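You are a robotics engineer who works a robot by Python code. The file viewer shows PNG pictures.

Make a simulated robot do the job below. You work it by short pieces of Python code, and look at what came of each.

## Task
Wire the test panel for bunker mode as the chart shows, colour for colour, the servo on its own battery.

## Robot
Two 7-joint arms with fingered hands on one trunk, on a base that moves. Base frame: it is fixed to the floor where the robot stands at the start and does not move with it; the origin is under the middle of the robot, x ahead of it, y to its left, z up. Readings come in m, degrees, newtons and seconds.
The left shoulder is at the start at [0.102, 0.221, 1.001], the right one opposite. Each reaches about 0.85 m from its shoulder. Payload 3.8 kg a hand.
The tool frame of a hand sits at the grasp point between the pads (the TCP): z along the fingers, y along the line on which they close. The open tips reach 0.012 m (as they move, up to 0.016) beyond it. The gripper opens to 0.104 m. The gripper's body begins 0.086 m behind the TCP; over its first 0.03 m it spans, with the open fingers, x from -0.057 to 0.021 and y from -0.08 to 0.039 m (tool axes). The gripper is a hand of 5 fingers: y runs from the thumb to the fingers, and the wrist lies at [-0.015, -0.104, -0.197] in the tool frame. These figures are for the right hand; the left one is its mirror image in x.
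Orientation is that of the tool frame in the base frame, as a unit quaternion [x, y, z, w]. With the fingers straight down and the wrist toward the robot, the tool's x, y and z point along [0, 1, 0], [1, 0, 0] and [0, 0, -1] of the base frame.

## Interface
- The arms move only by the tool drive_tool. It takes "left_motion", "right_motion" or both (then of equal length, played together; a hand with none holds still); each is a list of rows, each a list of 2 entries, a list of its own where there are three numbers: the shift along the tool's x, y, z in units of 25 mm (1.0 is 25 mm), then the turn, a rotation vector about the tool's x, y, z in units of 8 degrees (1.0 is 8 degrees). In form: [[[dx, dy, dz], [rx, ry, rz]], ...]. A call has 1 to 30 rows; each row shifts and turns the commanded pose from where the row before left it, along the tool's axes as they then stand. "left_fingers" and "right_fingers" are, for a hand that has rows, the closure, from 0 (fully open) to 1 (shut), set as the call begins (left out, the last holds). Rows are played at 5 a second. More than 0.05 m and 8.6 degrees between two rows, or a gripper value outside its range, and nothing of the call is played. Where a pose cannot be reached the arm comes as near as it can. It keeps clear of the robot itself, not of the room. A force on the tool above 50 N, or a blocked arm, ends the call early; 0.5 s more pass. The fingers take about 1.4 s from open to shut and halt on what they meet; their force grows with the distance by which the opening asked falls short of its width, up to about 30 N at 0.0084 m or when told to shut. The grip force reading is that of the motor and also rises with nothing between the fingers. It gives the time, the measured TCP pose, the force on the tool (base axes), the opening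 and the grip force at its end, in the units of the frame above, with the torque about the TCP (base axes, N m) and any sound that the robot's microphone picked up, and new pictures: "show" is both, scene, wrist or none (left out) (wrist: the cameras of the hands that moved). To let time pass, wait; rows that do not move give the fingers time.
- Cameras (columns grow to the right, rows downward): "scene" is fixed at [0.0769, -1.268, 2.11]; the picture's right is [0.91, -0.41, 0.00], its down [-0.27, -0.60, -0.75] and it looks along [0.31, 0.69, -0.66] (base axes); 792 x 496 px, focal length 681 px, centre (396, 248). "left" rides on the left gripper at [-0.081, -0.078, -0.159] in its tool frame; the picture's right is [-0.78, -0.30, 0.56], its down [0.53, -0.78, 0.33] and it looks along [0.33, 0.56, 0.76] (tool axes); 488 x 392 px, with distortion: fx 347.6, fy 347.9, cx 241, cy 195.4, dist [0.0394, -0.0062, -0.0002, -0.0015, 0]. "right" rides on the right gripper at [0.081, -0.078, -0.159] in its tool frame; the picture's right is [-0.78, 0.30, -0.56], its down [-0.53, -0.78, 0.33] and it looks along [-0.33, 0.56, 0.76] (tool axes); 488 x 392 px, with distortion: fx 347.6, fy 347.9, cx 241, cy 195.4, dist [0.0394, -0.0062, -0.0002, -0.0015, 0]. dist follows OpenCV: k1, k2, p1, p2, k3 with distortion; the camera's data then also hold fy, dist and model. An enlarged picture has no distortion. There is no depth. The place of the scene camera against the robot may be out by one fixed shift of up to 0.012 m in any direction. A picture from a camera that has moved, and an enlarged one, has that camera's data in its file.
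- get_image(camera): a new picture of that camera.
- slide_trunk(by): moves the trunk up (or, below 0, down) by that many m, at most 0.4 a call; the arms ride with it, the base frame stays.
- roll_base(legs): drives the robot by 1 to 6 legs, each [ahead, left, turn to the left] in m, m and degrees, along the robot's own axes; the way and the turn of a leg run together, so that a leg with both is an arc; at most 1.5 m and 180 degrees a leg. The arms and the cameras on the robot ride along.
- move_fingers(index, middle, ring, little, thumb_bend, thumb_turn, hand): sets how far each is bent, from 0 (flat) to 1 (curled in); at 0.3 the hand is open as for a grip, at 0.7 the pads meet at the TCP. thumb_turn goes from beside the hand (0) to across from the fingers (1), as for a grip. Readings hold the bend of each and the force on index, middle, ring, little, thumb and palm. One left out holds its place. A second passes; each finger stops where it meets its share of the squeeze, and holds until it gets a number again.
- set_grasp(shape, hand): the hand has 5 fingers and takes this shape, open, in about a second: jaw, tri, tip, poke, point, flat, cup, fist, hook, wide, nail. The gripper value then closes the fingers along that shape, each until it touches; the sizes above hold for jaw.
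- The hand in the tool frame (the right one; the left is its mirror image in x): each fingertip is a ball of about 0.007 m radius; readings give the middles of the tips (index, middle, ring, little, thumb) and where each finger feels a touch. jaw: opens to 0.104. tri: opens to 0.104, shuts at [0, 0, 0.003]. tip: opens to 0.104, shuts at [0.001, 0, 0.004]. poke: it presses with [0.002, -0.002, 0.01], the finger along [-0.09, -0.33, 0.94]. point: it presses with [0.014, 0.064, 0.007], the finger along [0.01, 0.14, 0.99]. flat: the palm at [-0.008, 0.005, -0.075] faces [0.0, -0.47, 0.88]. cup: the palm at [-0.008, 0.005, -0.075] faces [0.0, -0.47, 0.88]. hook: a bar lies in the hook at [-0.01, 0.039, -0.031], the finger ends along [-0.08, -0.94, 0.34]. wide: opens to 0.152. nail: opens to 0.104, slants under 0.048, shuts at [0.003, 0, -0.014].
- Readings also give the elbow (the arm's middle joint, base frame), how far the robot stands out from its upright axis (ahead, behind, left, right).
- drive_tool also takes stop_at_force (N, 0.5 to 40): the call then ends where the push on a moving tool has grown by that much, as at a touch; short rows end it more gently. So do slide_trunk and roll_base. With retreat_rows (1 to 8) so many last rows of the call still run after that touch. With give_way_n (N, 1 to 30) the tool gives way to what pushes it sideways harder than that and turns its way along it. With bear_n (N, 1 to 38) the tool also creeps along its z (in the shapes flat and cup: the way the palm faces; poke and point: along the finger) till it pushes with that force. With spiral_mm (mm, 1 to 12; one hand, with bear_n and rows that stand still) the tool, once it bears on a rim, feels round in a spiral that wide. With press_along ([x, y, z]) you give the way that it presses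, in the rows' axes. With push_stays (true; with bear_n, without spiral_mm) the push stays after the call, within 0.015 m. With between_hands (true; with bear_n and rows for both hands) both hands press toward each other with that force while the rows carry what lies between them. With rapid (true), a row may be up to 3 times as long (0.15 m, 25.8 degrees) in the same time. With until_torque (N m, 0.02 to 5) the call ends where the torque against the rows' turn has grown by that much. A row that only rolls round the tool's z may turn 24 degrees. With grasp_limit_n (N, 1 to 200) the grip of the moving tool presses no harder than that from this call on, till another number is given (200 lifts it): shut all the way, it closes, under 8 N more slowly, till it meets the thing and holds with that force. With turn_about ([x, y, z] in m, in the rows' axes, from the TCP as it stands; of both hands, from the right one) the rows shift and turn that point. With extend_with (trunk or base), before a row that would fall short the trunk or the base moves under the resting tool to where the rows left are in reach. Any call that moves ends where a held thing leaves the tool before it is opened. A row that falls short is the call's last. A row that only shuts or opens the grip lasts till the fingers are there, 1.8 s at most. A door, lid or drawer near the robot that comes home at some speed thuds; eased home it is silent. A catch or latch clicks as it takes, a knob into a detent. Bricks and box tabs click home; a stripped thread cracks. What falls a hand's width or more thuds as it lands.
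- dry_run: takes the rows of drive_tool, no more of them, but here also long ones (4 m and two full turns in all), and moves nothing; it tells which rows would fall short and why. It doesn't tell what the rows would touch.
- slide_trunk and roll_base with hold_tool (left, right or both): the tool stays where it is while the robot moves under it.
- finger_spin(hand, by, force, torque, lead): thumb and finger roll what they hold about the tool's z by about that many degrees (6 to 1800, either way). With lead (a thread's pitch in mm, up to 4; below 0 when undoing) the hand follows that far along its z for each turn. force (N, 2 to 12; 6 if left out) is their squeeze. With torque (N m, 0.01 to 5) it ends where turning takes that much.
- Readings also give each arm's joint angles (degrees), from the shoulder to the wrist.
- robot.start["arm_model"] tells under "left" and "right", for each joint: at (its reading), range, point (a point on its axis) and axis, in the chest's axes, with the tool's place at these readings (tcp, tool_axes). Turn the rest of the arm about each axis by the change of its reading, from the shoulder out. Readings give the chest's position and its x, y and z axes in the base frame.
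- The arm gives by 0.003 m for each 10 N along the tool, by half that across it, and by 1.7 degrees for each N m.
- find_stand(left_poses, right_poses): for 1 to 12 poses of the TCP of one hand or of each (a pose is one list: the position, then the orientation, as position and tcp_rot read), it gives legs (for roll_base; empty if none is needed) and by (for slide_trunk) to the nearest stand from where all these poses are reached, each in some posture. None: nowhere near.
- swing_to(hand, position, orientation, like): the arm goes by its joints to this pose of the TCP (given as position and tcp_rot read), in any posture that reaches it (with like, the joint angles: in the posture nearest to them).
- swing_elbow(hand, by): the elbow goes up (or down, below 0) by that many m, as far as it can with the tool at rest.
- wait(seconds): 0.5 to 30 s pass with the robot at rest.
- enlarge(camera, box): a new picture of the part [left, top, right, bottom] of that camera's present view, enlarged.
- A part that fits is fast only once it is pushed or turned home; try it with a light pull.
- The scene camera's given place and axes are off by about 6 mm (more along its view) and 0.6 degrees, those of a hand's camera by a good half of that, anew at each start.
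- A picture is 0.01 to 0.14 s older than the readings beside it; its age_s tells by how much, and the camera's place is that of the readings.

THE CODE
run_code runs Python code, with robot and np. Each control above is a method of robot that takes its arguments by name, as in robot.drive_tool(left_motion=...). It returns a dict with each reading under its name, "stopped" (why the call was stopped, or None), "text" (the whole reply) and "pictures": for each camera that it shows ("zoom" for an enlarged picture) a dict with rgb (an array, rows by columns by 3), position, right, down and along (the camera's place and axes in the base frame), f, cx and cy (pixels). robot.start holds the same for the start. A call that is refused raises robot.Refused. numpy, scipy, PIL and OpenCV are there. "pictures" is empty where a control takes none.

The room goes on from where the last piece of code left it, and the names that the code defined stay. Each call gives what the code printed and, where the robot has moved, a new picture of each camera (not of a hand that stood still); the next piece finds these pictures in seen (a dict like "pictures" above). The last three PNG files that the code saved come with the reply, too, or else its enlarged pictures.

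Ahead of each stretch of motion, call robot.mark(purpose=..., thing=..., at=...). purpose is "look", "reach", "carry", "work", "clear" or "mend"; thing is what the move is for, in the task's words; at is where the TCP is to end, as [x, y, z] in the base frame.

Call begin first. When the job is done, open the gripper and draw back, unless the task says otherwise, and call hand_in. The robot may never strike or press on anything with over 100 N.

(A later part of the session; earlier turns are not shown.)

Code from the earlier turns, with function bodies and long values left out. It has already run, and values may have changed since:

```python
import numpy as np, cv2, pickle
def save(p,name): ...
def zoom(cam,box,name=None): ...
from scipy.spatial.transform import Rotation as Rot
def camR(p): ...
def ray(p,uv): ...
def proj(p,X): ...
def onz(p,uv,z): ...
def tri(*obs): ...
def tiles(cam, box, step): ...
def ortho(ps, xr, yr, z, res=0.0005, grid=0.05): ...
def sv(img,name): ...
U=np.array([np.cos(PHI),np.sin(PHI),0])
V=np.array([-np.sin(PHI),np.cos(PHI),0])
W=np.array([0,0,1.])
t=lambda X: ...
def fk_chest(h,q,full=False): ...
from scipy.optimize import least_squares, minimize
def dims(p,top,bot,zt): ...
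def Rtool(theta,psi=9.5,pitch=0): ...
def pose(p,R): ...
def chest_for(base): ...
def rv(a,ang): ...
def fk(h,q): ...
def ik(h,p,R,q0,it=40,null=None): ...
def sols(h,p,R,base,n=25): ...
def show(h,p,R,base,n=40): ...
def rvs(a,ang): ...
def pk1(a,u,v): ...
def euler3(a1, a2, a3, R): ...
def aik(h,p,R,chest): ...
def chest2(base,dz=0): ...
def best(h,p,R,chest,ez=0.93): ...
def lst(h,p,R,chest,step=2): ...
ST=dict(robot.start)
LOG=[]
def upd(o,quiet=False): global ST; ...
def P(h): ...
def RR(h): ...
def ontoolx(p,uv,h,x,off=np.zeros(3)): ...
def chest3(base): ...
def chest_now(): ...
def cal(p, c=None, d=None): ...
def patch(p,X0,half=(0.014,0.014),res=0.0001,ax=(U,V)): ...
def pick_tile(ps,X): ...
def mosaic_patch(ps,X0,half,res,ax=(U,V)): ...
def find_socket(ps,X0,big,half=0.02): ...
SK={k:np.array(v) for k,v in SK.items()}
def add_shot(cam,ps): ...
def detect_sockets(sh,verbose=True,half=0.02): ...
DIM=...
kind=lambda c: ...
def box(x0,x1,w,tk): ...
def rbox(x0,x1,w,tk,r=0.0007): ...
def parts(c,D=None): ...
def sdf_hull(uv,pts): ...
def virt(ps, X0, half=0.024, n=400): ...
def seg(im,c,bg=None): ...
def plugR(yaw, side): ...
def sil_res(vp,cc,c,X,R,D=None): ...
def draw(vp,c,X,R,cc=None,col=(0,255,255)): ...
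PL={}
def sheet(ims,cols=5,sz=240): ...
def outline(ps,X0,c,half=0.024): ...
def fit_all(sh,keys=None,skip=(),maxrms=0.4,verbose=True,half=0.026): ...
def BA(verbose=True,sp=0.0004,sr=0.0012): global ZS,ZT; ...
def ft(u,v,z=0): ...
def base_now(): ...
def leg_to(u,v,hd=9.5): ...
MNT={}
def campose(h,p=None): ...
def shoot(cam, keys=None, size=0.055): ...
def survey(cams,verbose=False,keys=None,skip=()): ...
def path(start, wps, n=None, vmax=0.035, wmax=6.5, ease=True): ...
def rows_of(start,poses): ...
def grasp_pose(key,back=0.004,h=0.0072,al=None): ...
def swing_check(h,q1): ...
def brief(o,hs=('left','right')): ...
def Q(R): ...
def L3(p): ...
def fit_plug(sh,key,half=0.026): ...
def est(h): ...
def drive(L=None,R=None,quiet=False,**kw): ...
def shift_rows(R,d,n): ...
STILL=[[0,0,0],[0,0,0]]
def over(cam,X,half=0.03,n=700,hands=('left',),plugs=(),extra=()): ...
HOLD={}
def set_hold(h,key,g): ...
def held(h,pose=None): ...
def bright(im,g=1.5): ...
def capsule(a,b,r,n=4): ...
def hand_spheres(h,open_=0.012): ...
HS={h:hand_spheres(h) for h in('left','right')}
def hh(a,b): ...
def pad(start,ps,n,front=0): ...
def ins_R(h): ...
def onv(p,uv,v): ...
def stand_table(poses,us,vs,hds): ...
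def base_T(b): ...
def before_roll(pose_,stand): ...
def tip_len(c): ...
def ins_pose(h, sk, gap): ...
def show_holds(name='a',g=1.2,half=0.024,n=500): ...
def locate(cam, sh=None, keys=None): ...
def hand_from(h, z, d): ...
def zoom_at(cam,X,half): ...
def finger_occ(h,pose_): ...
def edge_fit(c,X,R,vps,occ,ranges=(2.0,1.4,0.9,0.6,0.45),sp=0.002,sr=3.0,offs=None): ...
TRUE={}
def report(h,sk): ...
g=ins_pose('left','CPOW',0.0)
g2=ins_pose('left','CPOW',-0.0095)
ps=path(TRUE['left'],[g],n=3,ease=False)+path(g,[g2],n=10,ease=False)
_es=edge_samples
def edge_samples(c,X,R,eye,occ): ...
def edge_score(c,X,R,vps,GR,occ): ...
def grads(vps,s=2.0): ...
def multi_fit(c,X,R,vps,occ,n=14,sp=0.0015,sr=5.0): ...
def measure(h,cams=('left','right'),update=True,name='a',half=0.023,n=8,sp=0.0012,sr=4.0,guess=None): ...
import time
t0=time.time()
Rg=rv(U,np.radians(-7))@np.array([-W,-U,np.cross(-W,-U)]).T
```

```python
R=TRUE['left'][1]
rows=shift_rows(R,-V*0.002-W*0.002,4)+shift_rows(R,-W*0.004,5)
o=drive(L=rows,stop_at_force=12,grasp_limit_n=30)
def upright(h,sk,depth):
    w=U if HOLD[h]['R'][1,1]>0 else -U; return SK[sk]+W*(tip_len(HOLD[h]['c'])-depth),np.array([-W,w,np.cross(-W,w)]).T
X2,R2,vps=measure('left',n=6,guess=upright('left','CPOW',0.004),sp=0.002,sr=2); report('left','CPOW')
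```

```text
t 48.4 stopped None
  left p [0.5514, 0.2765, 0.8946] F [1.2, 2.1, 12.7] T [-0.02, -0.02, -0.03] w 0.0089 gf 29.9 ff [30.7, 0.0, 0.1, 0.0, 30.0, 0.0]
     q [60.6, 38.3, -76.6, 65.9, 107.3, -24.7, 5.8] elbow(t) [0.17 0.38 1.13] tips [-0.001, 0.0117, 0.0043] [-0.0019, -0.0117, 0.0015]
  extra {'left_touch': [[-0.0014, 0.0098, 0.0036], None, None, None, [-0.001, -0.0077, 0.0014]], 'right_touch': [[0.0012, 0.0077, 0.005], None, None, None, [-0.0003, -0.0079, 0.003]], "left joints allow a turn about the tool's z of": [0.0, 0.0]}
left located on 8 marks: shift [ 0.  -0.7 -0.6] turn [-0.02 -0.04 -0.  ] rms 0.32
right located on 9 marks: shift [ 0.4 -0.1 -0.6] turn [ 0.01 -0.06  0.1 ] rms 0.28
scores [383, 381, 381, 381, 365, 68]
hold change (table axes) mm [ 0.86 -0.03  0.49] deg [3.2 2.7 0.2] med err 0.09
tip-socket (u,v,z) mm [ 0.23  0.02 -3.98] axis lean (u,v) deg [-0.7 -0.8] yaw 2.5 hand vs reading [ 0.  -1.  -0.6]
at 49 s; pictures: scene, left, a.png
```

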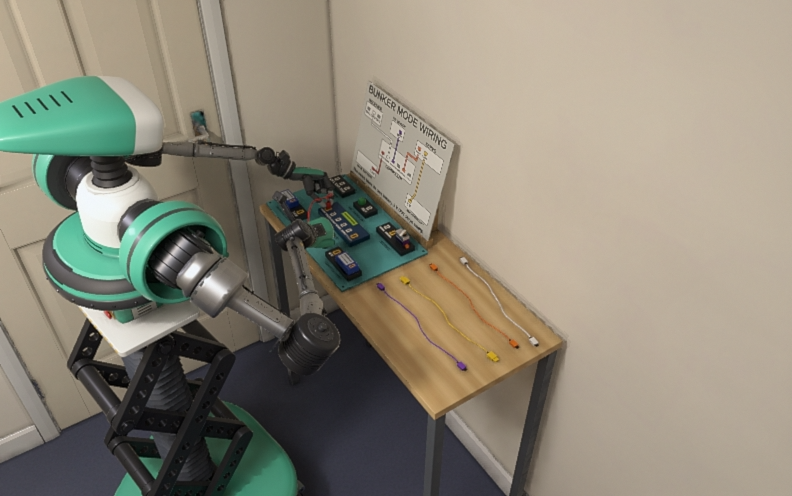

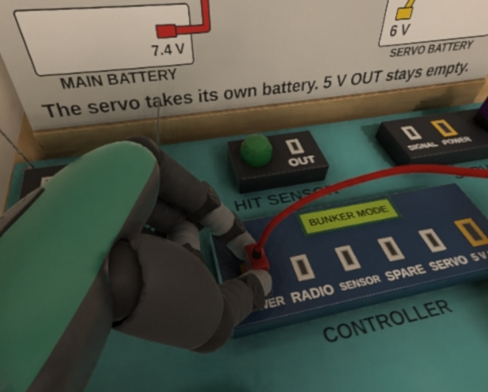

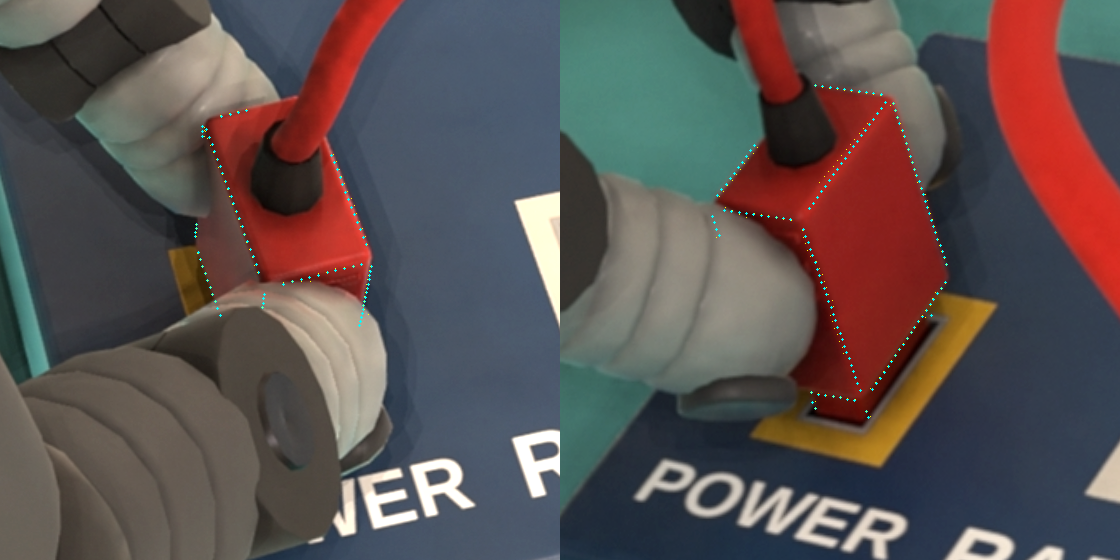

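```python
R=TRUE['left'][1]
o=drive(L=shift_rows(R,-W*0.009,9),stop_at_force=12)
X2,R2,vps=measure('left',n=5,guess=upright('left','CPOW',0.0075),sp=0.0012,sr=2); report('left','CPOW')
```

```text
t 50.8 stopped None
  left p [0.551, 0.2749, 0.8894] F [-2.3, 2.7, 19.0] T [-0.06, -0.05, -0.03] w 0.0087 gf 29.5 ff [30.2, 0.1, 0.0, 0.1, 32.0, 0.0]
     q [59.5, 37.5, -75.6, 64.8, 107.9, -24.6, 4.1] elbow(t) [0.16 0.38 1.13] tips [-0.001, 0.0117, 0.0043] [-0.0022, -0.0124, 0.0009]
  extra {'left_touch': [[-0.0017, 0.0082, 0.0042], None, None, None, [-0.0017, -0.0068, 0.0018]], 'right_touch': [[0.0003, 0.008, 0.0046], None, None, None, [0.0005, -0.0081, 0.003]], "left joints allow a turn about the tool's z of": [0.0, 0.0], 'heard': 'snap'}
left located on 8 marks: shift [-0.7 -0.2  1.1] turn [0.02 0.07 0.01] rms 1.69
right located on 9 marks: shift [ 0.   0.6 -1.2] turn [-0.06 -0.05  0.14] rms 0.28
scores [316, 315, 314, 314, 58]
hold change (table axes) mm [-0.3  -0.13  1.36] deg [-1.  -0.2 -1.3] med err 0.09
tip-socket (u,v,z) mm [-0.23 -0.42 -8.18] axis lean (u,v) deg [-0.4 -1.9] yaw 1.2 hand vs reading [-0.4  0.   0.4]
at 51 s; pictures: scene, left, a.png
```

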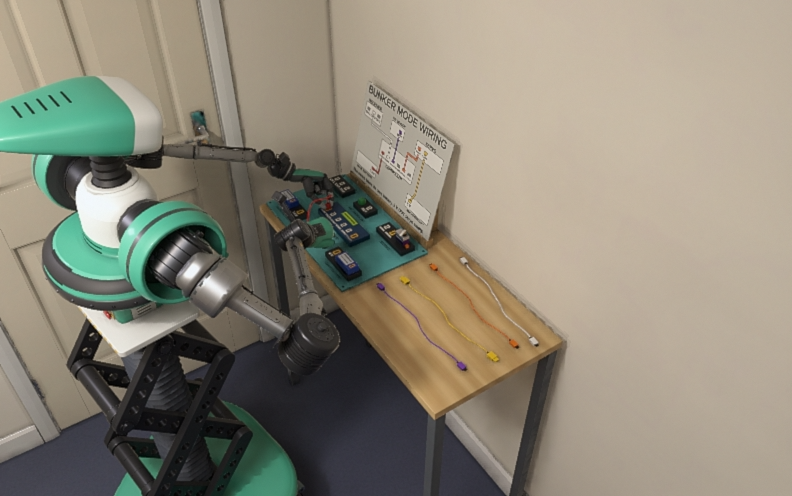

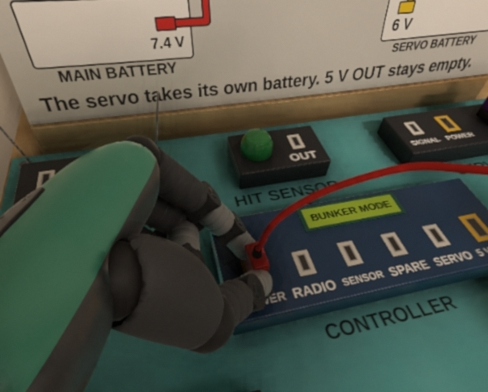

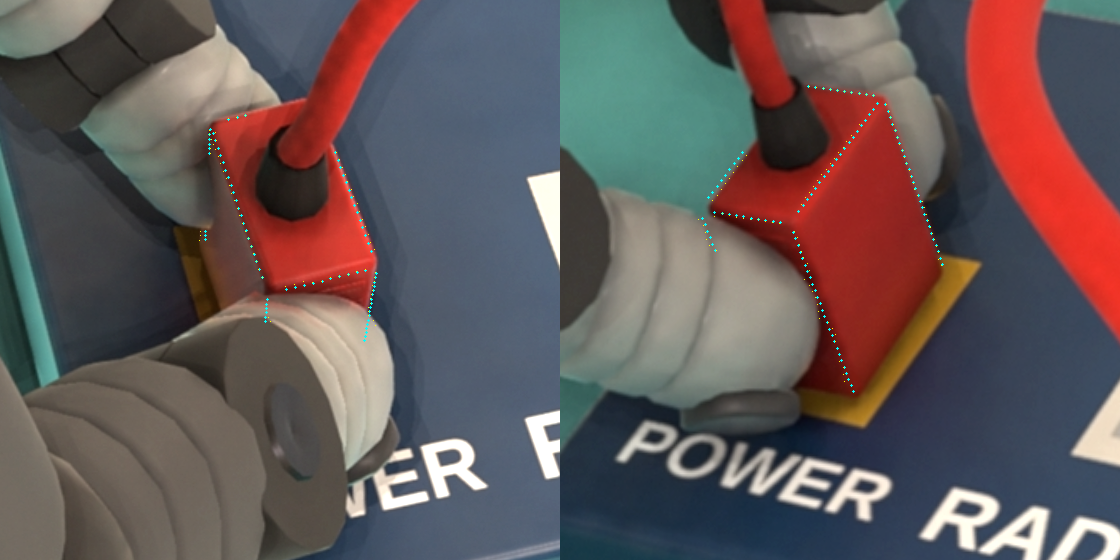

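```python
def unload_pull(h,pull=2.5,comp=0.00077):
    F=np.array(ST[h+'_ft_force']); d=np.array([F[0]*0.0005,F[1]*0.0005,(F[2]+pull)*comp])
    n=max(2,int(np.ceil(np.linalg.norm(d)/0.003))); rows=shift_rows(TRUE[h][1],d,n)+[STILL]*2
    return drive(**{h[0].upper():rows})
o=unload_pull('left')
X2,R2,vps=measure('left',n=3,guess=upright('left','CPOW',0.008),sp=0.0005,sr=1); report('left','CPOW')
def sees(h,pose_,X,others=()):
    p,R=pose_; o=p+R@MNT[h][0]; c=MNT[h][1]@R.T@(X-o)
    if c[2]<0.05: return -1,o
    u,v=241+347.6*c[0]/c[2],195+347.6*c[1]/c[2]; m=min(u,488-u,v,392-v)/347.6*c[2]
    for hh_,(q,S) in [(h,pose_)]+list(others):
        C=q+HS[hh_][0]@S.T; r=HS[hh_][1]; k=np.linalg.norm(C-X,axis=1)>0.035
        if hh_==h: k[-1]=False
        d=o-X; L=np.linalg.norm(d); d=d/L; a=np.clip((C-X)@d,0,L); m=min(m,(np.linalg.norm(C-X-a[:,None]*d,axis=1)-r)[k].min())
    return m,o
def arm_info(h,pose_,ch=None):
    Qs,EL,mg=aik(h,pose_[0],pose_[1],ch or chest_now()); k=(Qs[:,1]<85)&(Qs[:,5]<0)&(Qs[:,2]<-30)
    if not k.any(): return -1,9
    return mg[k].max(),(EL[k]@V).max()
gR_=ins_pose('right','74',0.003); X=SK['74']+W*0.012; res=[]
for u in np.arange(0.42,0.62,0.03):
    for v in np.arange(0.27,0.37,0.03):
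        for z in (0.95,0.98,1.02):
            for th in (0,10,20,30,38):
                po=(ft(u,v,z),Rtool(th)); m,o_=sees('left',po,X,[('right',gR_)]); cl=min(hh(po,gR_),hh(po,(gR_[0]+W*0.05,gR_[1])))
                if m<0.012 or cl<0.035: continue
                mg,ev=arm_info('left',po); a=(o_-X)/np.linalg.norm(o_-X); b=gR_[0]+gR_[1]@MNT['right'][0]-X; b/=np.linalg.norm(b)
                res.append((np.degrees(np.arccos(a@b)),u,v,z,th,m,cl,mg,ev,(po[0]+po[1]@[0.015,-0.104,-0.197])@V))
for r in sorted([r for r in res if r[8]<0.47 and r[7]>10],key=lambda r:-r[0])[:15]: print('ang %.0f u %.2f v %.2f z %.2f th %d vis %.3f clear %.3f mg %.0f elbow %.2f wrist %.2f'%r)
```

```text
t 52.4 stopped None
  left p [0.5496, 0.2737, 0.892] F [4.7, -0.2, -2.8] T [0.02, -0.05, 0.02] w 0.0083 gf 30.5 ff [29.5, 0.0, 0.0, 0.0, 25.2, 0.0]
     q [60.6, 38.6, -77.0, 66.8, 105.8, -24.7, 7.5] elbow(t) [0.16 0.38 1.13] tips [-0.001, 0.0118, 0.0044] [0.0003, -0.0111, 0.0013]
  extra {'left_mean force': [4.09, 0.03, -2.99], 'left_touch': [[-0.0004, 0.0091, 0.0041], None, None, None, [-0.0005, -0.0071, 0.0016]], 'right_mean force': [-0.18, -0.07, -0.54], 'right_touch': [[0.0003, 0.008, 0.0044], None, None, None, [-0.0001, -0.0083, 0.0035]], "left joints allow a turn about the tool's z of": [0.0, 0.0]}
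left located on 8 marks: shift [-0.3  1.2 -0.6] turn [0.02 0.04 0.  ] rms 0.33
right located on 9 marks: shift [-0.3 -0.5 -0. ] turn [ 0.05 -0.01  0.11] rms 0.25
scores [321, 312, 311]
hold change (table axes) mm [ 0.72  0.92 -2.  ] deg [ 0.8 -2.3 -1.3] med err 0.08
tip-socket (u,v,z) mm [-0.07 -0.19 -8.02] axis lean (u,v) deg [ 1.2 -0.6] yaw -0.2 hand vs reading [ 0.   0.9 -0.9]
ang 50 u 0.54 v 0.36 z 0.95 th 38 vis 0.023 clear 0.137 mg 57 elbow 0.44 wrist 0.49
ang 49 u 0.57 v 0.36 z 0.98 th 38 vis 0.023 clear 0.142 mg 49 elbow 0.42 wrist 0.49
ang 48 u 0.51 v 0.36 z 0.95 th 38 vis 0.023 clear 0.137 mg 60 elbow 0.45 wrist 0.49
ang 47 u 0.57 v 0.33 z 0.95 th 38 vis 0.023 clear 0.111 mg 53 elbow 0.42 wrist 0.46
ang 47 u 0.54 v 0.36 z 0.98 th 38 vis 0.023 clear 0.139 mg 57 elbow 0.44 wrist 0.49
ang 47 u 0.48 v 0.36 z 0.95 th 38 vis 0.022 clear 0.138 mg 60 elbow 0.47 wrist 0.49
ang 46 u 0.57 v 0.36 z 1.02 th 38 vis 0.022 clear 0.154 mg 53 elbow 0.43 wrist 0.49
ang 45 u 0.51 v 0.36 z 0.98 th 38 vis 0.022 clear 0.139 mg 58 elbow 0.46 wrist 0.49
ang 45 u 0.54 v 0.33 z 0.95 th 38 vis 0.022 clear 0.107 mg 60 elbow 0.44 wrist 0.46
ang 45 u 0.57 v 0.33 z 0.98 th 38 vis 0.022 clear 0.114 mg 56 elbow 0.43 wrist 0.46
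ang 44 u 0.48 v 0.36 z 0.98 th 38 vis 0.021 clear 0.139 mg 59 elbow 0.47 wrist 0.49
ang 44 u 0.51 v 0.36 z 0.95 th 30 vis 0.021 clear 0.137 mg 64 elbow 0.46 wrist 0.47
ang 44 u 0.54 v 0.36 z 1.02 th 38 vis 0.022 clear 0.151 mg 55 elbow 0.45 wrist 0.49
ang 43 u 0.51 v 0.33 z 0.95 th 38 vis 0.021 clear 0.107 mg 61 elbow 0.45 wrist 0.46
ang 43 u 0.57 v 0.33 z 0.95 th 30 vis 0.016 clear 0.111 mg 59 elbow 0.42 wrist 0.44
at 52 s; pictures: scene, a.png
```

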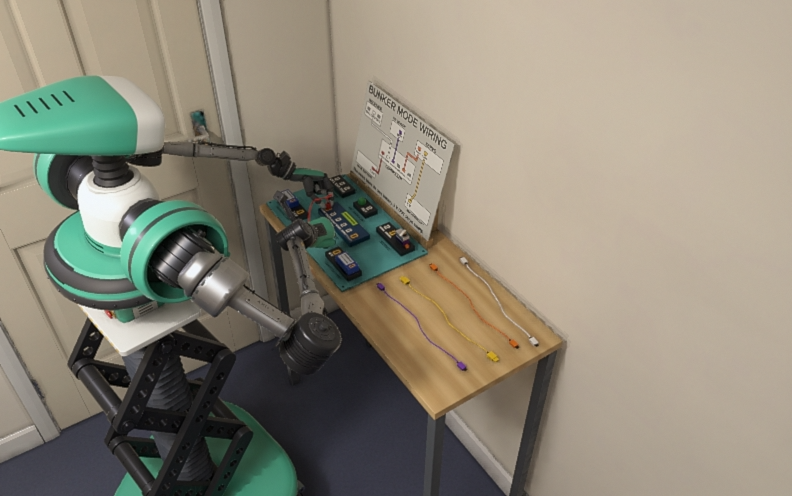

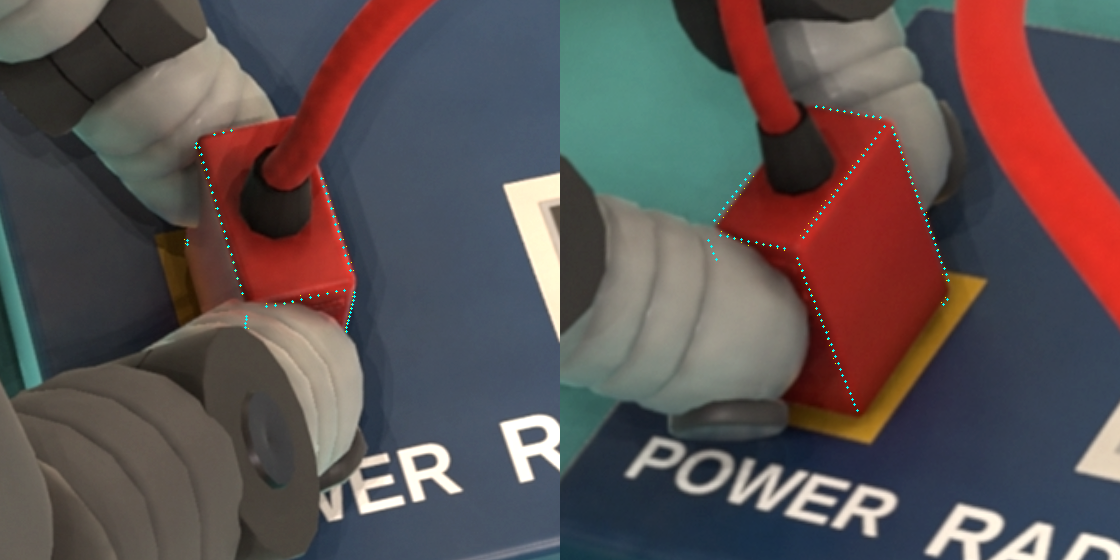

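```python
DONE={'CPOW':'red'}; OLDHOLD=dict(HOLD); del HOLD['left']
for k in [('red','n'),('red','f')]: PLOLD=globals().get('PLOLD',{}); PLOLD[k]=PL[k]
GONE={('red','n'),('red','f')}
restL=(ft(0.55,0.30,0.97),Rtool(34))
robot.mark(purpose='clear',thing='red plug in controller POWER',at=L3(restL[0]))
o=drive(L=[STILL]*2,left_fingers=0.70)
sL=est('left'); sR=est('right')
pl=path(sL,[(sL[0]-sL[1][:,2]*0.045,sL[1]),restL],vmax=0.03)
g=ins_pose('right','74',0.014)
pr=path(sR,[(ft(0.405,0.10,0.96),g[1]),(ft(0.44,0.18,0.95),g[1]),(g[0]+W*0.012,g[1]),g],vmax=0.03)
n=max(len(pl),len(pr)+2); PLp=pad(sL,pl,n); PRp=pad(sR,pr,n,n-len(pr)); print(n,min(hh(a,b) for a,b in zip(PLp,PRp)))
d=robot.dry_run(left_motion=rows_of(sL,PLp),right_motion=rows_of(sR,PRp))['text']; print(d)
```

```text
t 54.5 stopped None
  left p [0.5504, 0.2748, 0.8922] F [-0.6, 1.2, -0.2] T [-0.02, -0.01, -0.02] w 0.033 gf 0.1 ff [0.0, 0.0, 0.1, 0.0, 0.0, 0.1]
     q [60.6, 38.7, -76.9, 66.8, 105.8, -24.9, 7.4] elbow(t) [0.16 0.38 1.13] tips [-0.0001, 0.0229, 0.0044] [0.0002, -0.0233, 0.0026]
  extra {'left_mean force': [1.33, 0.38, -0.23], 'right_mean force': [0.1, 0.18, 0.03], 'right_touch': [[0.0009, 0.0083, 0.0054], None, None, None, [-0.0002, -0.0076, 0.0028]], "left joints allow a turn about the tool's z of": [0.0, 0.0]}
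16 0.08893003440584685
every row is in reach
left fingertips at the last pose, as now bent (base frame): [[0.515, 0.388, 0.97], [0.483, 0.419, 1.009], [0.477, 0.437, 1.006], [0.474, 0.449, 1.005], [0.47, 0.381, 0.971]]
right fingertips at the last pose, as now bent (base frame): [[0.484, 0.288, 0.911], [0.478, 0.239, 0.956], [0.479, 0.222, 0.952], [0.479, 0.21, 0.948], [0.458, 0.282, 0.913]]
at 55 s; pictures: scene, left
```

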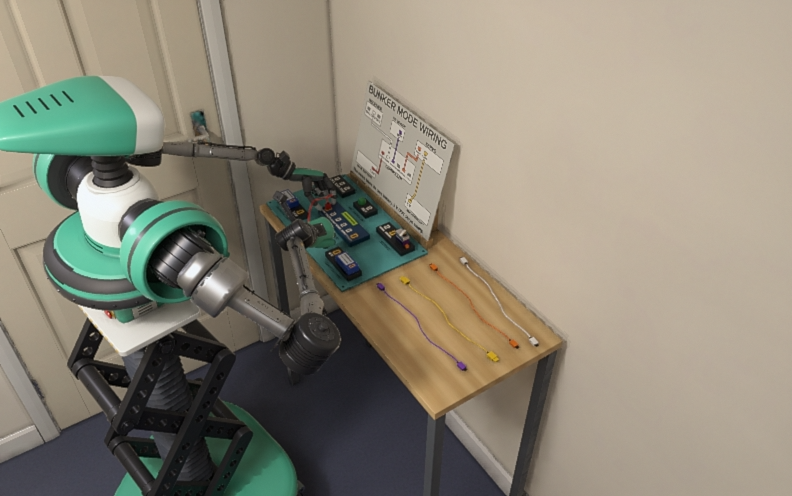

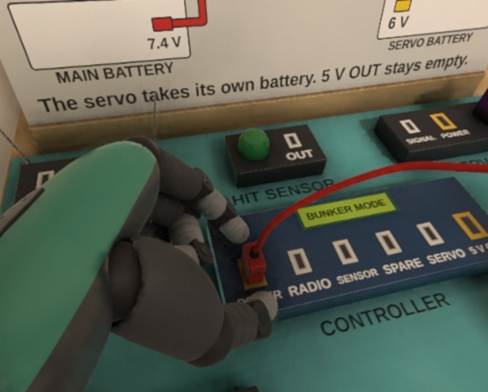

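```python
robot.mark(purpose='carry',thing='red plug to main battery 7.4 V',at=L3(ins_pose('right','74',-0.008)[0]))
o=drive(L=rows_of(sL,PLp),R=rows_of(sR,PRp))
X2,R2,vps=measure('right',n=6); report('right','74')
```

```text
t 58.2 stopped None
  left p [0.4918, 0.3889, 0.9731] F [-0.2, -0.1, 0.5] T [0.04, 0.0, 0.02] w 0.0327 gf 0.1 ff [0.0, 0.0, 0.0, 0.0, 0.0, 0.0]
     q [67.1, 54.3, -73.0, 72.9, 110.1, -42.2, 2.0] elbow(t) [0.12 0.44 1.18] tips [-0.0001, 0.0229, 0.0044] [0.0002, -0.0233, 0.0026]
  right p [0.4723, 0.284, 0.9155] F [-0.1, 0.3, 0.6] T [-0.03, -0.01, -0.01] w 0.0073 gf 6.0 ff [6.5, 0.1, 0.0, 0.1, 6.5, 0.0]
     q [47.6, 10.0, -65.7, 81.5, 13.9, -51.5, 92.9] elbow(t) [ 0.28 -0.23  1.06] tips [0.0006, 0.0129, 0.0048] [0.0, -0.0127, 0.003]
  extra {'right_touch': [[0.0004, 0.0076, 0.0055], None, None, None, [-0.0003, -0.0077, 0.003]], "left joints allow a turn about the tool's z of": [50.0, -110.0], "right joints allow a turn about the tool's z of": [90.0, -110.0]}
left located on 7 marks: shift [-0.1 -0.2 -0. ] turn [0.01 0.03 0.03] rms 1.05
right located on 3 marks: shift [-0.   0.2  0.2] turn [ 0.03 -0.01  0.18] rms 0.4
scores [420, 416, 412, 409, 406, 406]
hold change (table axes) mm [-0.56 -0.06  0.57] deg [1.4 5.2 1.1] med err 0.09
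tip-socket (u,v,z) mm [-2.97  0.34 14.56] axis lean (u,v) deg [-5.2  1.5] yaw 1.0 hand vs reading [-0.1 -0.2  0.2]
at 59 s; pictures: scene, right, left, a.png
```

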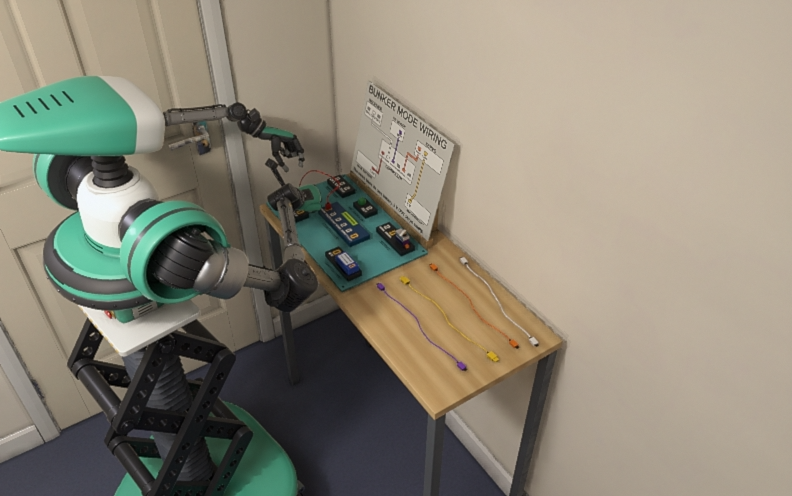

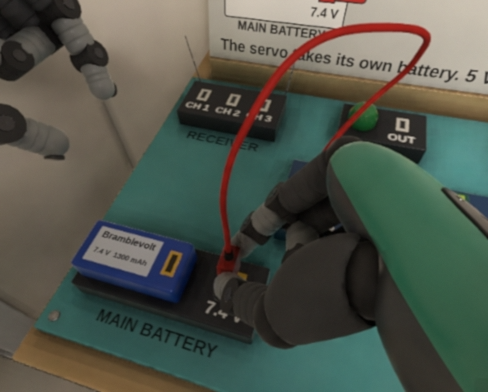

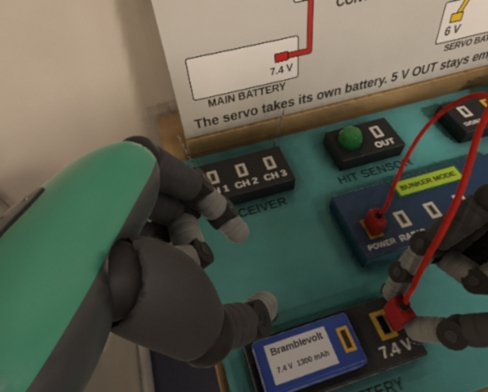

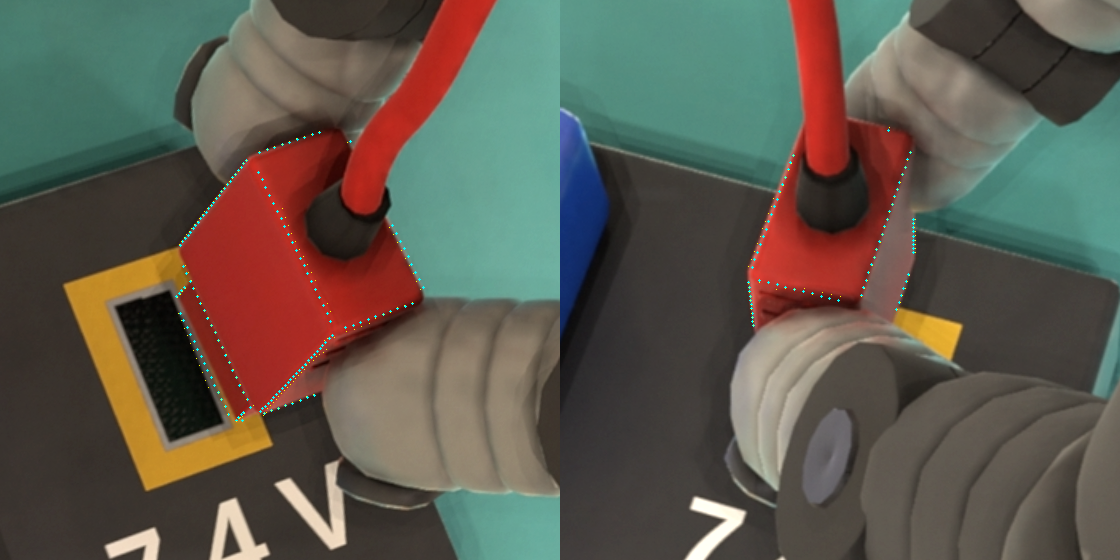

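```python
def to_gap(h,sk,gap,vmax=0.012,**kw):
    g=ins_pose(h,sk,gap); ps=path(TRUE[h],[g],vmax=vmax,wmax=4)
    return drive(**{h[0].upper():rows_of(TRUE[h],ps)},**kw)
o=to_gap('right','74',0.0015)
X2,R2,vps=measure('right',n=5); report('right','74')
```

```text
t 60.0 stopped None
  right p [0.4726, 0.283, 0.9025] F [0.2, -0.1, -0.7] T [0.0, 0.01, 0.01] w 0.0104 gf 5.9 ff [6.9, 0.0, 0.0, 0.1, 7.0, 0.1]
     q [45.6, 9.1, -67.1, 81.0, 4.8, -51.2, 96.1] elbow(t) [ 0.27 -0.23  1.05] tips [0.0007, 0.012, 0.004] [0.0003, -0.0146, 0.0029]
  extra {'right_touch': [[0.0002, 0.0082, 0.0046], None, None, None, [-0.0004, -0.0082, 0.0022]], "right joints allow a turn about the tool's z of": [80.0, -120.0]}
left located on 8 marks: shift [0.5 0.2 0.2] turn [ 0.07 -0.06 -0.02] rms 1.24
right located on 4 marks: shift [-0.   0.1  0.6] turn [-0.01  0.01  0.08] rms 0.35
scores [405, 404, 404, 388, 184]
hold change (table axes) mm [-0.8   0.19  0.61] deg [ 4.6 -2.3  0.7] med err 0.07
tip-socket (u,v,z) mm [-0.53  1.29  2.47] axis lean (u,v) deg [2.  4.3] yaw 0.5 hand vs reading [0.  0.2 0.7]
at 60 s; pictures: scene, right, a.png
```

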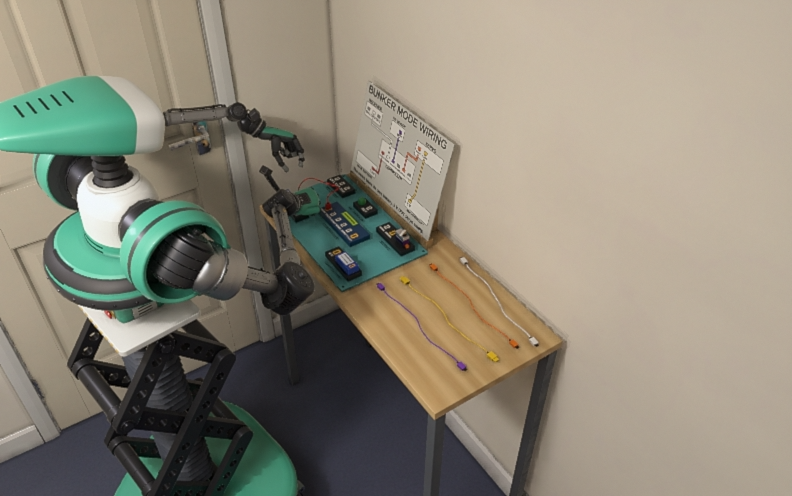

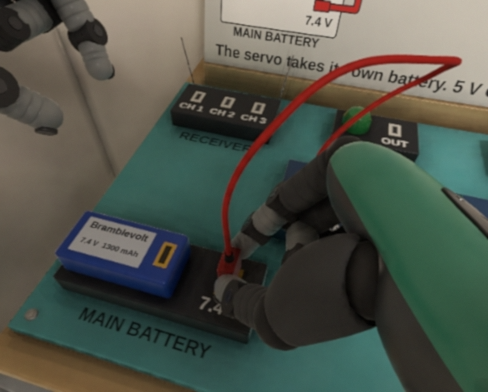

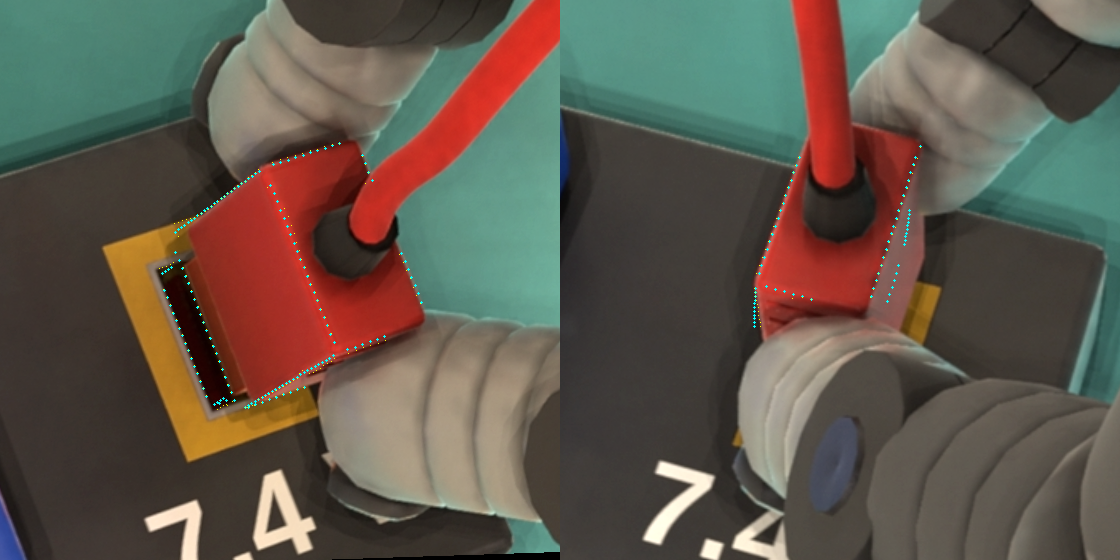

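```python
def cmask(im,c):
    hsv=cv2.cvtColor(cv2.GaussianBlur(im,(0,0),1.0),cv2.COLOR_RGB2HSV_FULL).astype(float); H=hsv[...,0]*360/256; S=hsv[...,1]/255; Vv=hsv[...,2]
    if c=='red': m=((H<13)|(H>345))&(S>0.33)&(Vv>50)
    elif c=='purple': m=(H>255)&(H<335)&(S>0.15)&(Vv>35)
    elif c=='yellow': m=(H>35)&(H<58)&(S>0.45)&(Vv>55)
    elif c=='orange': m=(H>10)&(H<31)&(S>0.48)&(Vv>55)
    else: m=(S<0.33)&(Vv>85)
    return cv2.morphologyEx(m.astype(np.uint8),cv2.MORPH_OPEN,np.ones((5,5),np.uint8))
def prep(vp,c):
    if vp.get('prep')==c: return
    m=cmask(vp['rgb'],c); vp['m']=m; vp['md']=cv2.GaussianBlur(cv2.dilate(m,cv2.getStructuringElement(cv2.MORPH_ELLIPSE,(9,9))).astype(np.float32),(0,0),1.0)
    vp['g']=np.sqrt(cv2.GaussianBlur(vp['rgb'].astype(np.float32),(0,0),1.3)+4); vp['GR']=grads([vp])[0]; vp['prep']=c
_TPL={}
def edge_samples(c,X,R,eye,occ):
    D=DIM[kind(c)]; key=tuple(D.values())
    bx=[(np.array([-D['L']/2,-D['w']/2,-D['t']/2])+0.00015,np.array([D['L']/2,D['w']/2,D['t']/2])-0.00015),(np.array([D['L']/2,-D['tw']/2,-D['tt']/2]),np.array([D['L']/2+D['tl'],D['tw']/2,D['tt']/2]))]
    if key not in _TPL:
        out=[]
        for bi,(lo,hi) in enumerate(bx):
            for k in range(3):
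                i,j=[a for a in range(3) if a!=k]
                for si in(0,1):
                    for sj in(0,1):
                        if bi==1 and i==0 and si==0: continue
                        for s in np.arange(lo[k]+0.0009,hi[k]-0.0008,0.0007):
                            q=np.zeros(3); q[k]=s;q[i]=(lo,hi)[si][i];q[j]=(lo,hi)[sj][j]
                            out.append(np.r_[q,np.eye(3)[k],0,bi,np.eye(3)[i]*(2*si-1),np.eye(3)[j]*(2*sj-1)])
        _TPL[key]=np.array(out)
    S=_TPL[key].copy(); e=R.T@(eye-X); d=e-S[:,:3]; vi=(d*S[:,8:11]).sum(1)>0; vj=(d*S[:,11:14]).sum(1)>0; S[:,6]=vi&vj
    t0=(bx[0][0]-0.0004-S[:,:3])/d; t1=(bx[0][1]+0.0004-S[:,:3])/d; far_=np.maximum(t0,t1).min(1); hid=(S[:,7]==1)&(np.minimum(t0,t1).max(1)<far_)&(far_>0)
    S=S[(vi|vj)&~hid]; Pw=X+S[:,:3]@R.T; d=eye-Pw; d/=np.linalg.norm(d,axis=1)[:,None]
    C,r=occ; C=np.vstack([C,X+np.outer([-0.0115,-0.014,-0.017,-0.02,-0.024,-0.028],R[:,0])]); r=np.r_[r,0.0033,0.003,0.0028,0.003,0.004,0.005]
    v=C[None]-Pw[:,None]; al=np.clip((v*d[:,None]).sum(2),0,None); ds=np.linalg.norm(v-al[...,None]*d[:,None],axis=2)
    k=~(ds<r[None]).any(1)
    if ZS-0.003<X[2]<ZS+0.03 and t(X)[1]>-0.06: k&=Pw[:,2]>ZS+0.0003
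    return S[k]
def edge_fit(c,X,R,vps,occ,ranges=(2.0,1.4,0.9,0.6,0.45),sp=0.002,sr=3.0):
    X0,R0=X.copy(),R.copy(); x=np.zeros(6)
    for v in vps: prep(v,c)
    un=lambda x:(X0+x[:3]*1e-3,Rot.from_rotvec(np.radians(x[3:])).as_matrix()@R0)
    for rg in ranges:
        X,R=un(x); M=[]
        for vp in vps:
            g=vp['g']; S=edge_samples(c,X,R,vp['position'],occ)
            if len(S)<3: continue
            a=proj(vp,X+S[:,:3]@R.T); b=proj(vp,X+(S[:,:3]+0.001*S[:,3:6])@R.T)
            tg=b-a; ln=np.linalg.norm(tg,axis=1); tg/=ln[:,None]; nr=np.c_[-tg[:,1],tg[:,0]]; s=np.arange(-rg*1.5,rg*1.5+1e-6,vp['mm']/2)/vp['mm']; pr=0
            for k in(-3,3,0):
                pts=(a[:,None]+k*tg[:,None]+s[None,:,None]*nr[:,None]-0.5).astype(np.float32)
                pr=pr+cv2.remap(g,pts[...,0],pts[...,1],cv2.INTER_LINEAR,borderMode=cv2.BORDER_REPLICATE)/3
            mk=cv2.remap(vp['md'],pts[...,0],pts[...,1],cv2.INTER_LINEAR)
            if kind(c)=='small': mk[S[:,7]==1]=0.5
            gr=np.linalg.norm(np.gradient(pr,axis=1),axis=2)*2/vp['mm']*mk; sc=np.sqrt(gr)*np.exp(-0.5*(s*vp['mm']/rg)**2); k=sc.argmax(1)
            for _ in range(6):
                kk=np.clip(k[:,None]+[-1,0,1],0,len(s)-1); k=kk[np.arange(len(k)),np.take_along_axis(gr,kk,1).argmax(1)]
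            st_=gr[np.arange(len(k)),k]; w=np.clip((st_-0.7)/3,0,1)*np.where(S[:,6]>0,0.6,1)*np.clip(ln*vp['mm']*1.3,0.3,1)
            M.append((vp,S,a+s[k][:,None]*nr,nr,np.sqrt(w)))
        def f(x):
            X,R=un(x)
            return np.concatenate([((proj(vp,X+S[:,:3]@R.T)-q)*nr).sum(1)*vp['mm']*w/0.25 for vp,S,q,nr,w in M]+[x[:3]*1e-3/sp,x[3:]/sr])
        r=least_squares(f,x,loss='soft_l1' if rg>1 else 'cauchy',f_scale=1.0,max_nfev=12); x=r.x
    X,R=un(x); ims=[]
    for vp,S,q,nr,w in M:
        im=bright(vp['rgb'],1.25); uv=proj(vp,X+S[:,:3]@R.T)
        for a in uv: cv2.circle(im,(int(a[0]),int(a[1])),1,(0,255,255),-1)
        ims.append(im)
    return X,R,ims,np.median(np.abs(r.fun[:-6]))*0.25
def edge_score(c,X,R,vps,GR,occ):
    tot=0
    for vp in vps:
        gx,gy=vp['GR']; S=edge_samples(c,X,R,vp['position'],occ)
        if len(S)<3: continue
        a=proj(vp,X+S[:,:3]@R.T); b=proj(vp,X+(S[:,:3]+0.001*S[:,3:6])@R.T)
        tg=b-a; ln=np.linalg.norm(tg,axis=1); tg/=ln[:,None]; n=len(gx); i=np.clip(a[:,1].astype(int),0,n-1); j=np.clip(a[:,0].astype(int),0,n-1)
        gn=np.linalg.norm(-gx[i,j]*tg[:,1:]+gy[i,j]*tg[:,:1],axis=1); gt=np.linalg.norm(gx[i,j]*tg[:,:1]+gy[i,j]*tg[:,1:],axis=1)
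        mk=vp['md'][i,j].copy(); tongue=(S[:,7]==1)&(kind(c)=='small'); mk[tongue]=0.4
        tot+=((np.clip((gn-gt)/vp['mm'],0,3)*mk-0.6-np.where(tongue,-0.4,1.5*(1-mk)))*np.clip(ln*vp['mm'],0.2,1)).sum()
    return tot
X2,R2,vps=measure('right',n=12,guess=upright('right','74',-0.002)); report('right','74')
```

```text
left located on 8 marks: shift [0.5 0.2 0.1] turn [ 0.07 -0.06 -0.01] rms 1.25
right located on 4 marks: shift [-0.   0.1  0.6] turn [-0.01  0.01  0.08] rms 0.35
scores [249, 248, 248, 248, 248, 248, 248, 248, 247, 241, 47, 36]
hold change (table axes) mm [ 0.11 -0.82 -0.51] deg [-5.5 -0.1 -0.9] med err 0.06
tip-socket (u,v,z) mm [-0.36 -1.25  1.92] axis lean (u,v) deg [ 2.2 -1.2] yaw -0.3 hand vs reading [0.  0.2 0.7]
at 60 s; pictures: a.png
```

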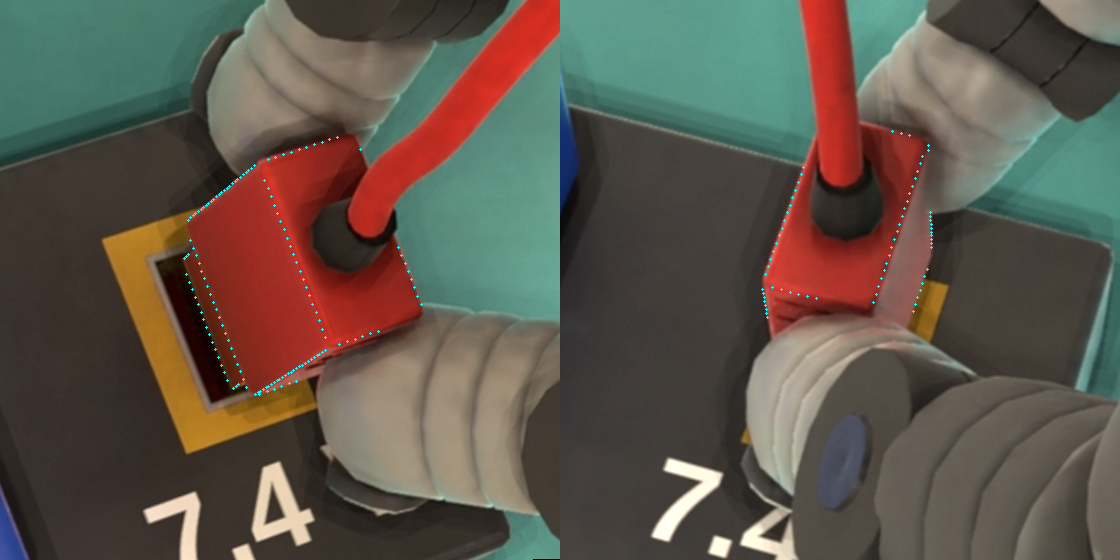

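```python
def start_in(h,sk,over=0.0065,stop=7,rot=0.0,**kw):
    c,X,R=held(h,TRUE[h]); tip=X+R[:,0]*tip_len(c); p,Rt=TRUE[h]; gap=tip[2]-SK[sk][2]
    Rn=Rot.from_rotvec(Rot.from_matrix(ins_R(h)@Rt.T).as_rotvec()*rot).as_matrix()@Rt; tt=Rt.T@(tip-p)
    g=(SK[sk]+W*min(gap,0.0012)-Rn@tt,Rn); side=-V if h=='left' else V
    g1=(SK[sk]-Rn@tt,Rn); g2=(g1[0]-W*over+side*over*0.12,Rn)
    ps=path(TRUE[h],[g],n=2,ease=False)+[g,g1]+path(g1,[g2],n=max(3,int(over/0.0012)),ease=False)
    return drive(**{h[0].upper():rows_of(TRUE[h],ps)},stop_at_force=stop,**kw)
robot.mark(purpose='work',thing='red plug into main battery 7.4 V',at=L3(ins_pose('right','74',-0.008)[0]))
o=start_in('right','74',stop=9)
X2,R2,vps=measure('right',n=6,guess=upright('right','74',0.0015)); report('right','74')
```

```text
t 62.7 stopped None
  right p [0.4725, 0.2862, 0.8956] F [-0.9, -2.9, 6.8] T [-0.04, 0.02, -0.05] w 0.0091 gf 14.4 ff [14.1, 0.1, 0.1, 0.0, 15.5, 0.0]
     q [45.3, 8.3, -67.1, 79.4, 4.0, -50.0, 96.3] elbow(t) [ 0.27 -0.23  1.05] tips [0.0032, 0.0129, 0.005] [0.0011, -0.0126, 0.0018]
  extra {'right_touch': [[0.0031, 0.0076, 0.0059], None, None, None, [0.0005, -0.0084, 0.0033]], "right joints allow a turn about the tool's z of": [80.0, -110.0]}
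left located on 6 marks: shift [-0.6 -0.2  0.3] turn [-0.04  0.05 -0.01] rms 0.29
right located on 3 marks: shift [ 0.   1.1 -1. ] turn [0.04 0.04 0.09] rms 0.19
scores [51, 50, 47, 45, 8, -68]
hold change (table axes) mm [ 0.86 -1.78  1.02] deg [ 7.4 -0.1  3.3] med err 0.06
tip-socket (u,v,z) mm [ 0.87  2.25 -2.4 ] axis lean (u,v) deg [2.3 6.6] yaw 2.8 hand vs reading [-0.1  0.7 -0. ]
at 63 s; pictures: scene, right, a.png
```

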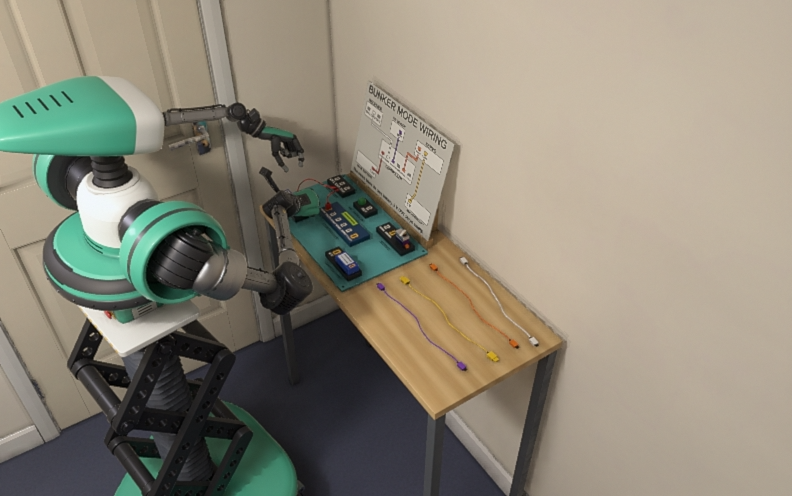

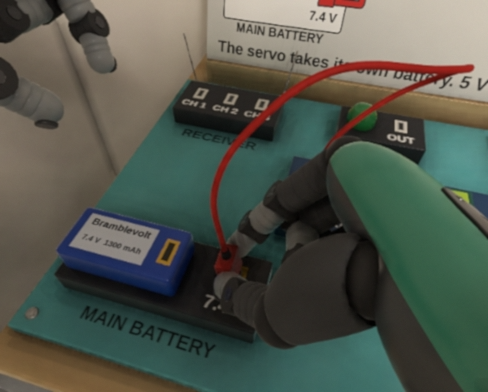

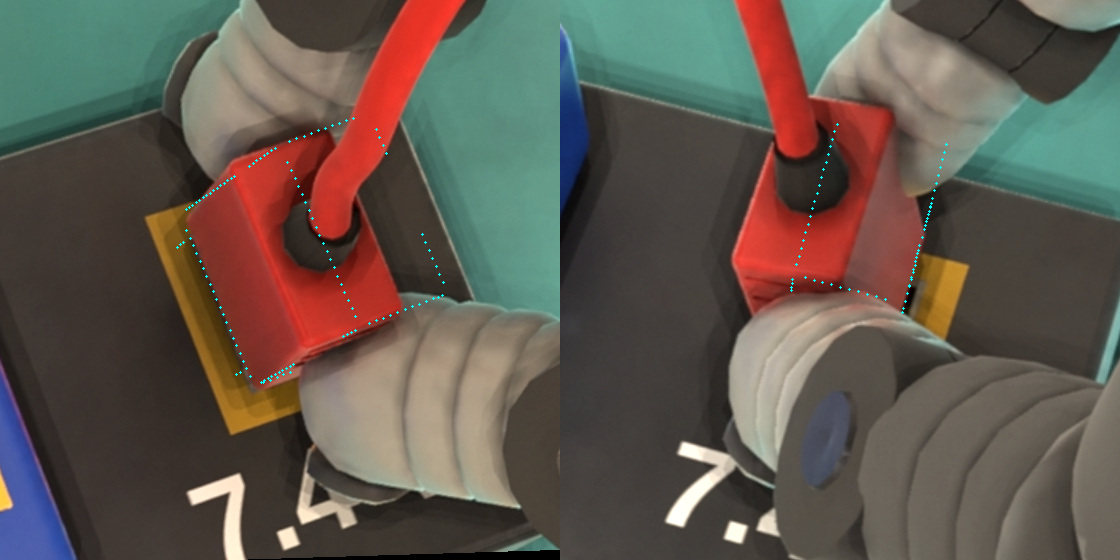

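```python
def leaning(h,sk,depth,lv=0,lu=0):
    X,R=upright(h,sk,depth); tip=X+R[:,0]*tip_len(HOLD[h]['c']); Rr=rv(U,np.radians(lv))@rv(V,np.radians(-lu)); R=Rr@R
    return tip-R[:,0]*tip_len(HOLD[h]['c']),R
X2,R2,vps=measure('right',n=10,guess=leaning('right','74',0.001,-9)); report('right','74')
```

```text
left located on 6 marks: shift [-0.5 -0.2  0.3] turn [-0.03  0.05 -0.  ] rms 0.28
right located on 3 marks: shift [ 0.   1.1 -1. ] turn [0.04 0.04 0.09] rms 0.19
scores [307, 307, 307, 307, 307, 307, 307, 306, 306, 61]
hold change (table axes) mm [-0.5   2.26  0.58] deg [-14.4   0.2  -1.6] med err 0.06
tip-socket (u,v,z) mm [ 0.3  -0.01 -1.78] axis lean (u,v) deg [ 2.1 -7.8] yaw 1.7 hand vs reading [-0.1  0.7 -0. ]
at 63 s; pictures: a.png
```

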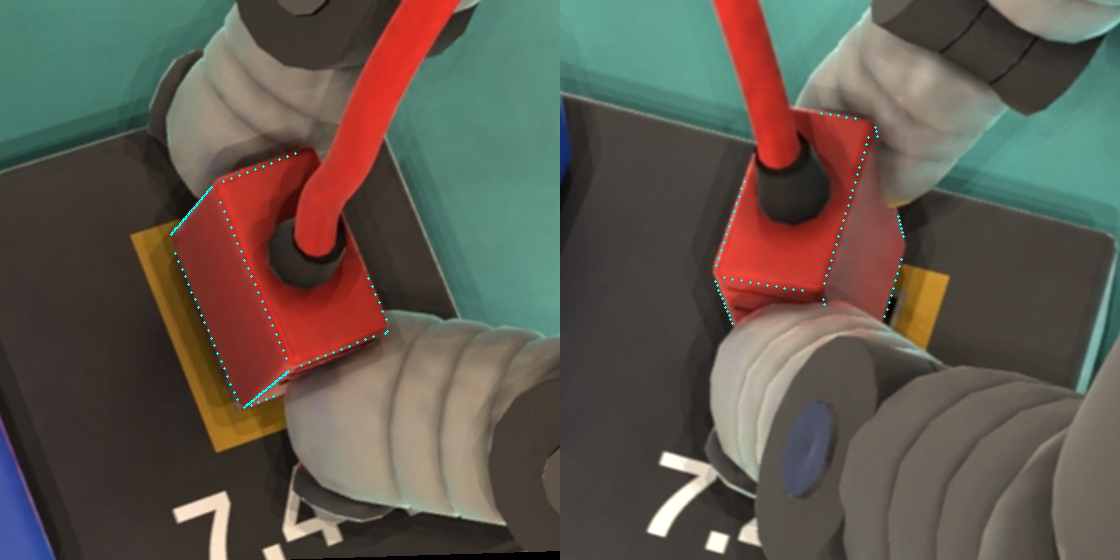

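```python
R=TRUE['right'][1]
rows=shift_rows(R,-V*0.0035+U*0.0005-W*0.001,3)+shift_rows(R,-V*0.001-W*0.006,5)
o=drive(R=rows,stop_at_force=12,grasp_limit_n=30)
X2,R2,vps=measure('right',n=6,guess=leaning('right','74',0.005,-1)); report('right','74')
```

```text
t 64.7 stopped None
  right p [0.4735, 0.2824, 0.894] F [-1.0, 0.4, 10.5] T [0.06, 0.02, 0.05] w 0.0076 gf 29.9 ff [30.1, 0.0, 0.0, 0.0, 31.6, 0.1]
     q [44.7, 9.1, -66.9, 79.8, 3.6, -49.0, 96.3] elbow(t) [ 0.27 -0.23  1.04] tips [0.0007, 0.0116, 0.005] [0.0019, -0.0111, 0.0018]
  extra {'right_touch': [[0.0009, 0.0088, 0.0036], None, None, None, [0.0011, -0.0068, 0.0016]], "right joints allow a turn about the tool's z of": [80.0, -110.0]}
left located on 6 marks: shift [-0.4  0.   0.4] turn [-0.03  0.02 -0.01] rms 0.29
right located on 4 marks: shift [0.4 0.4 0.3] turn [-0.01  0.01  0.08] rms 0.25
scores [260, 253, 250, 214, 91, 26]
hold change (table axes) mm [0.83 0.16 1.41] deg [12.9  3.6 -1.3] med err 0.10
tip-socket (u,v,z) mm [ 0.26  0.07 -3.36] axis lean (u,v) deg [-1.3  5.4] yaw 0.5 hand vs reading [0.3 0.1 0.5]
at 65 s; pictures: scene, right, a.png
```

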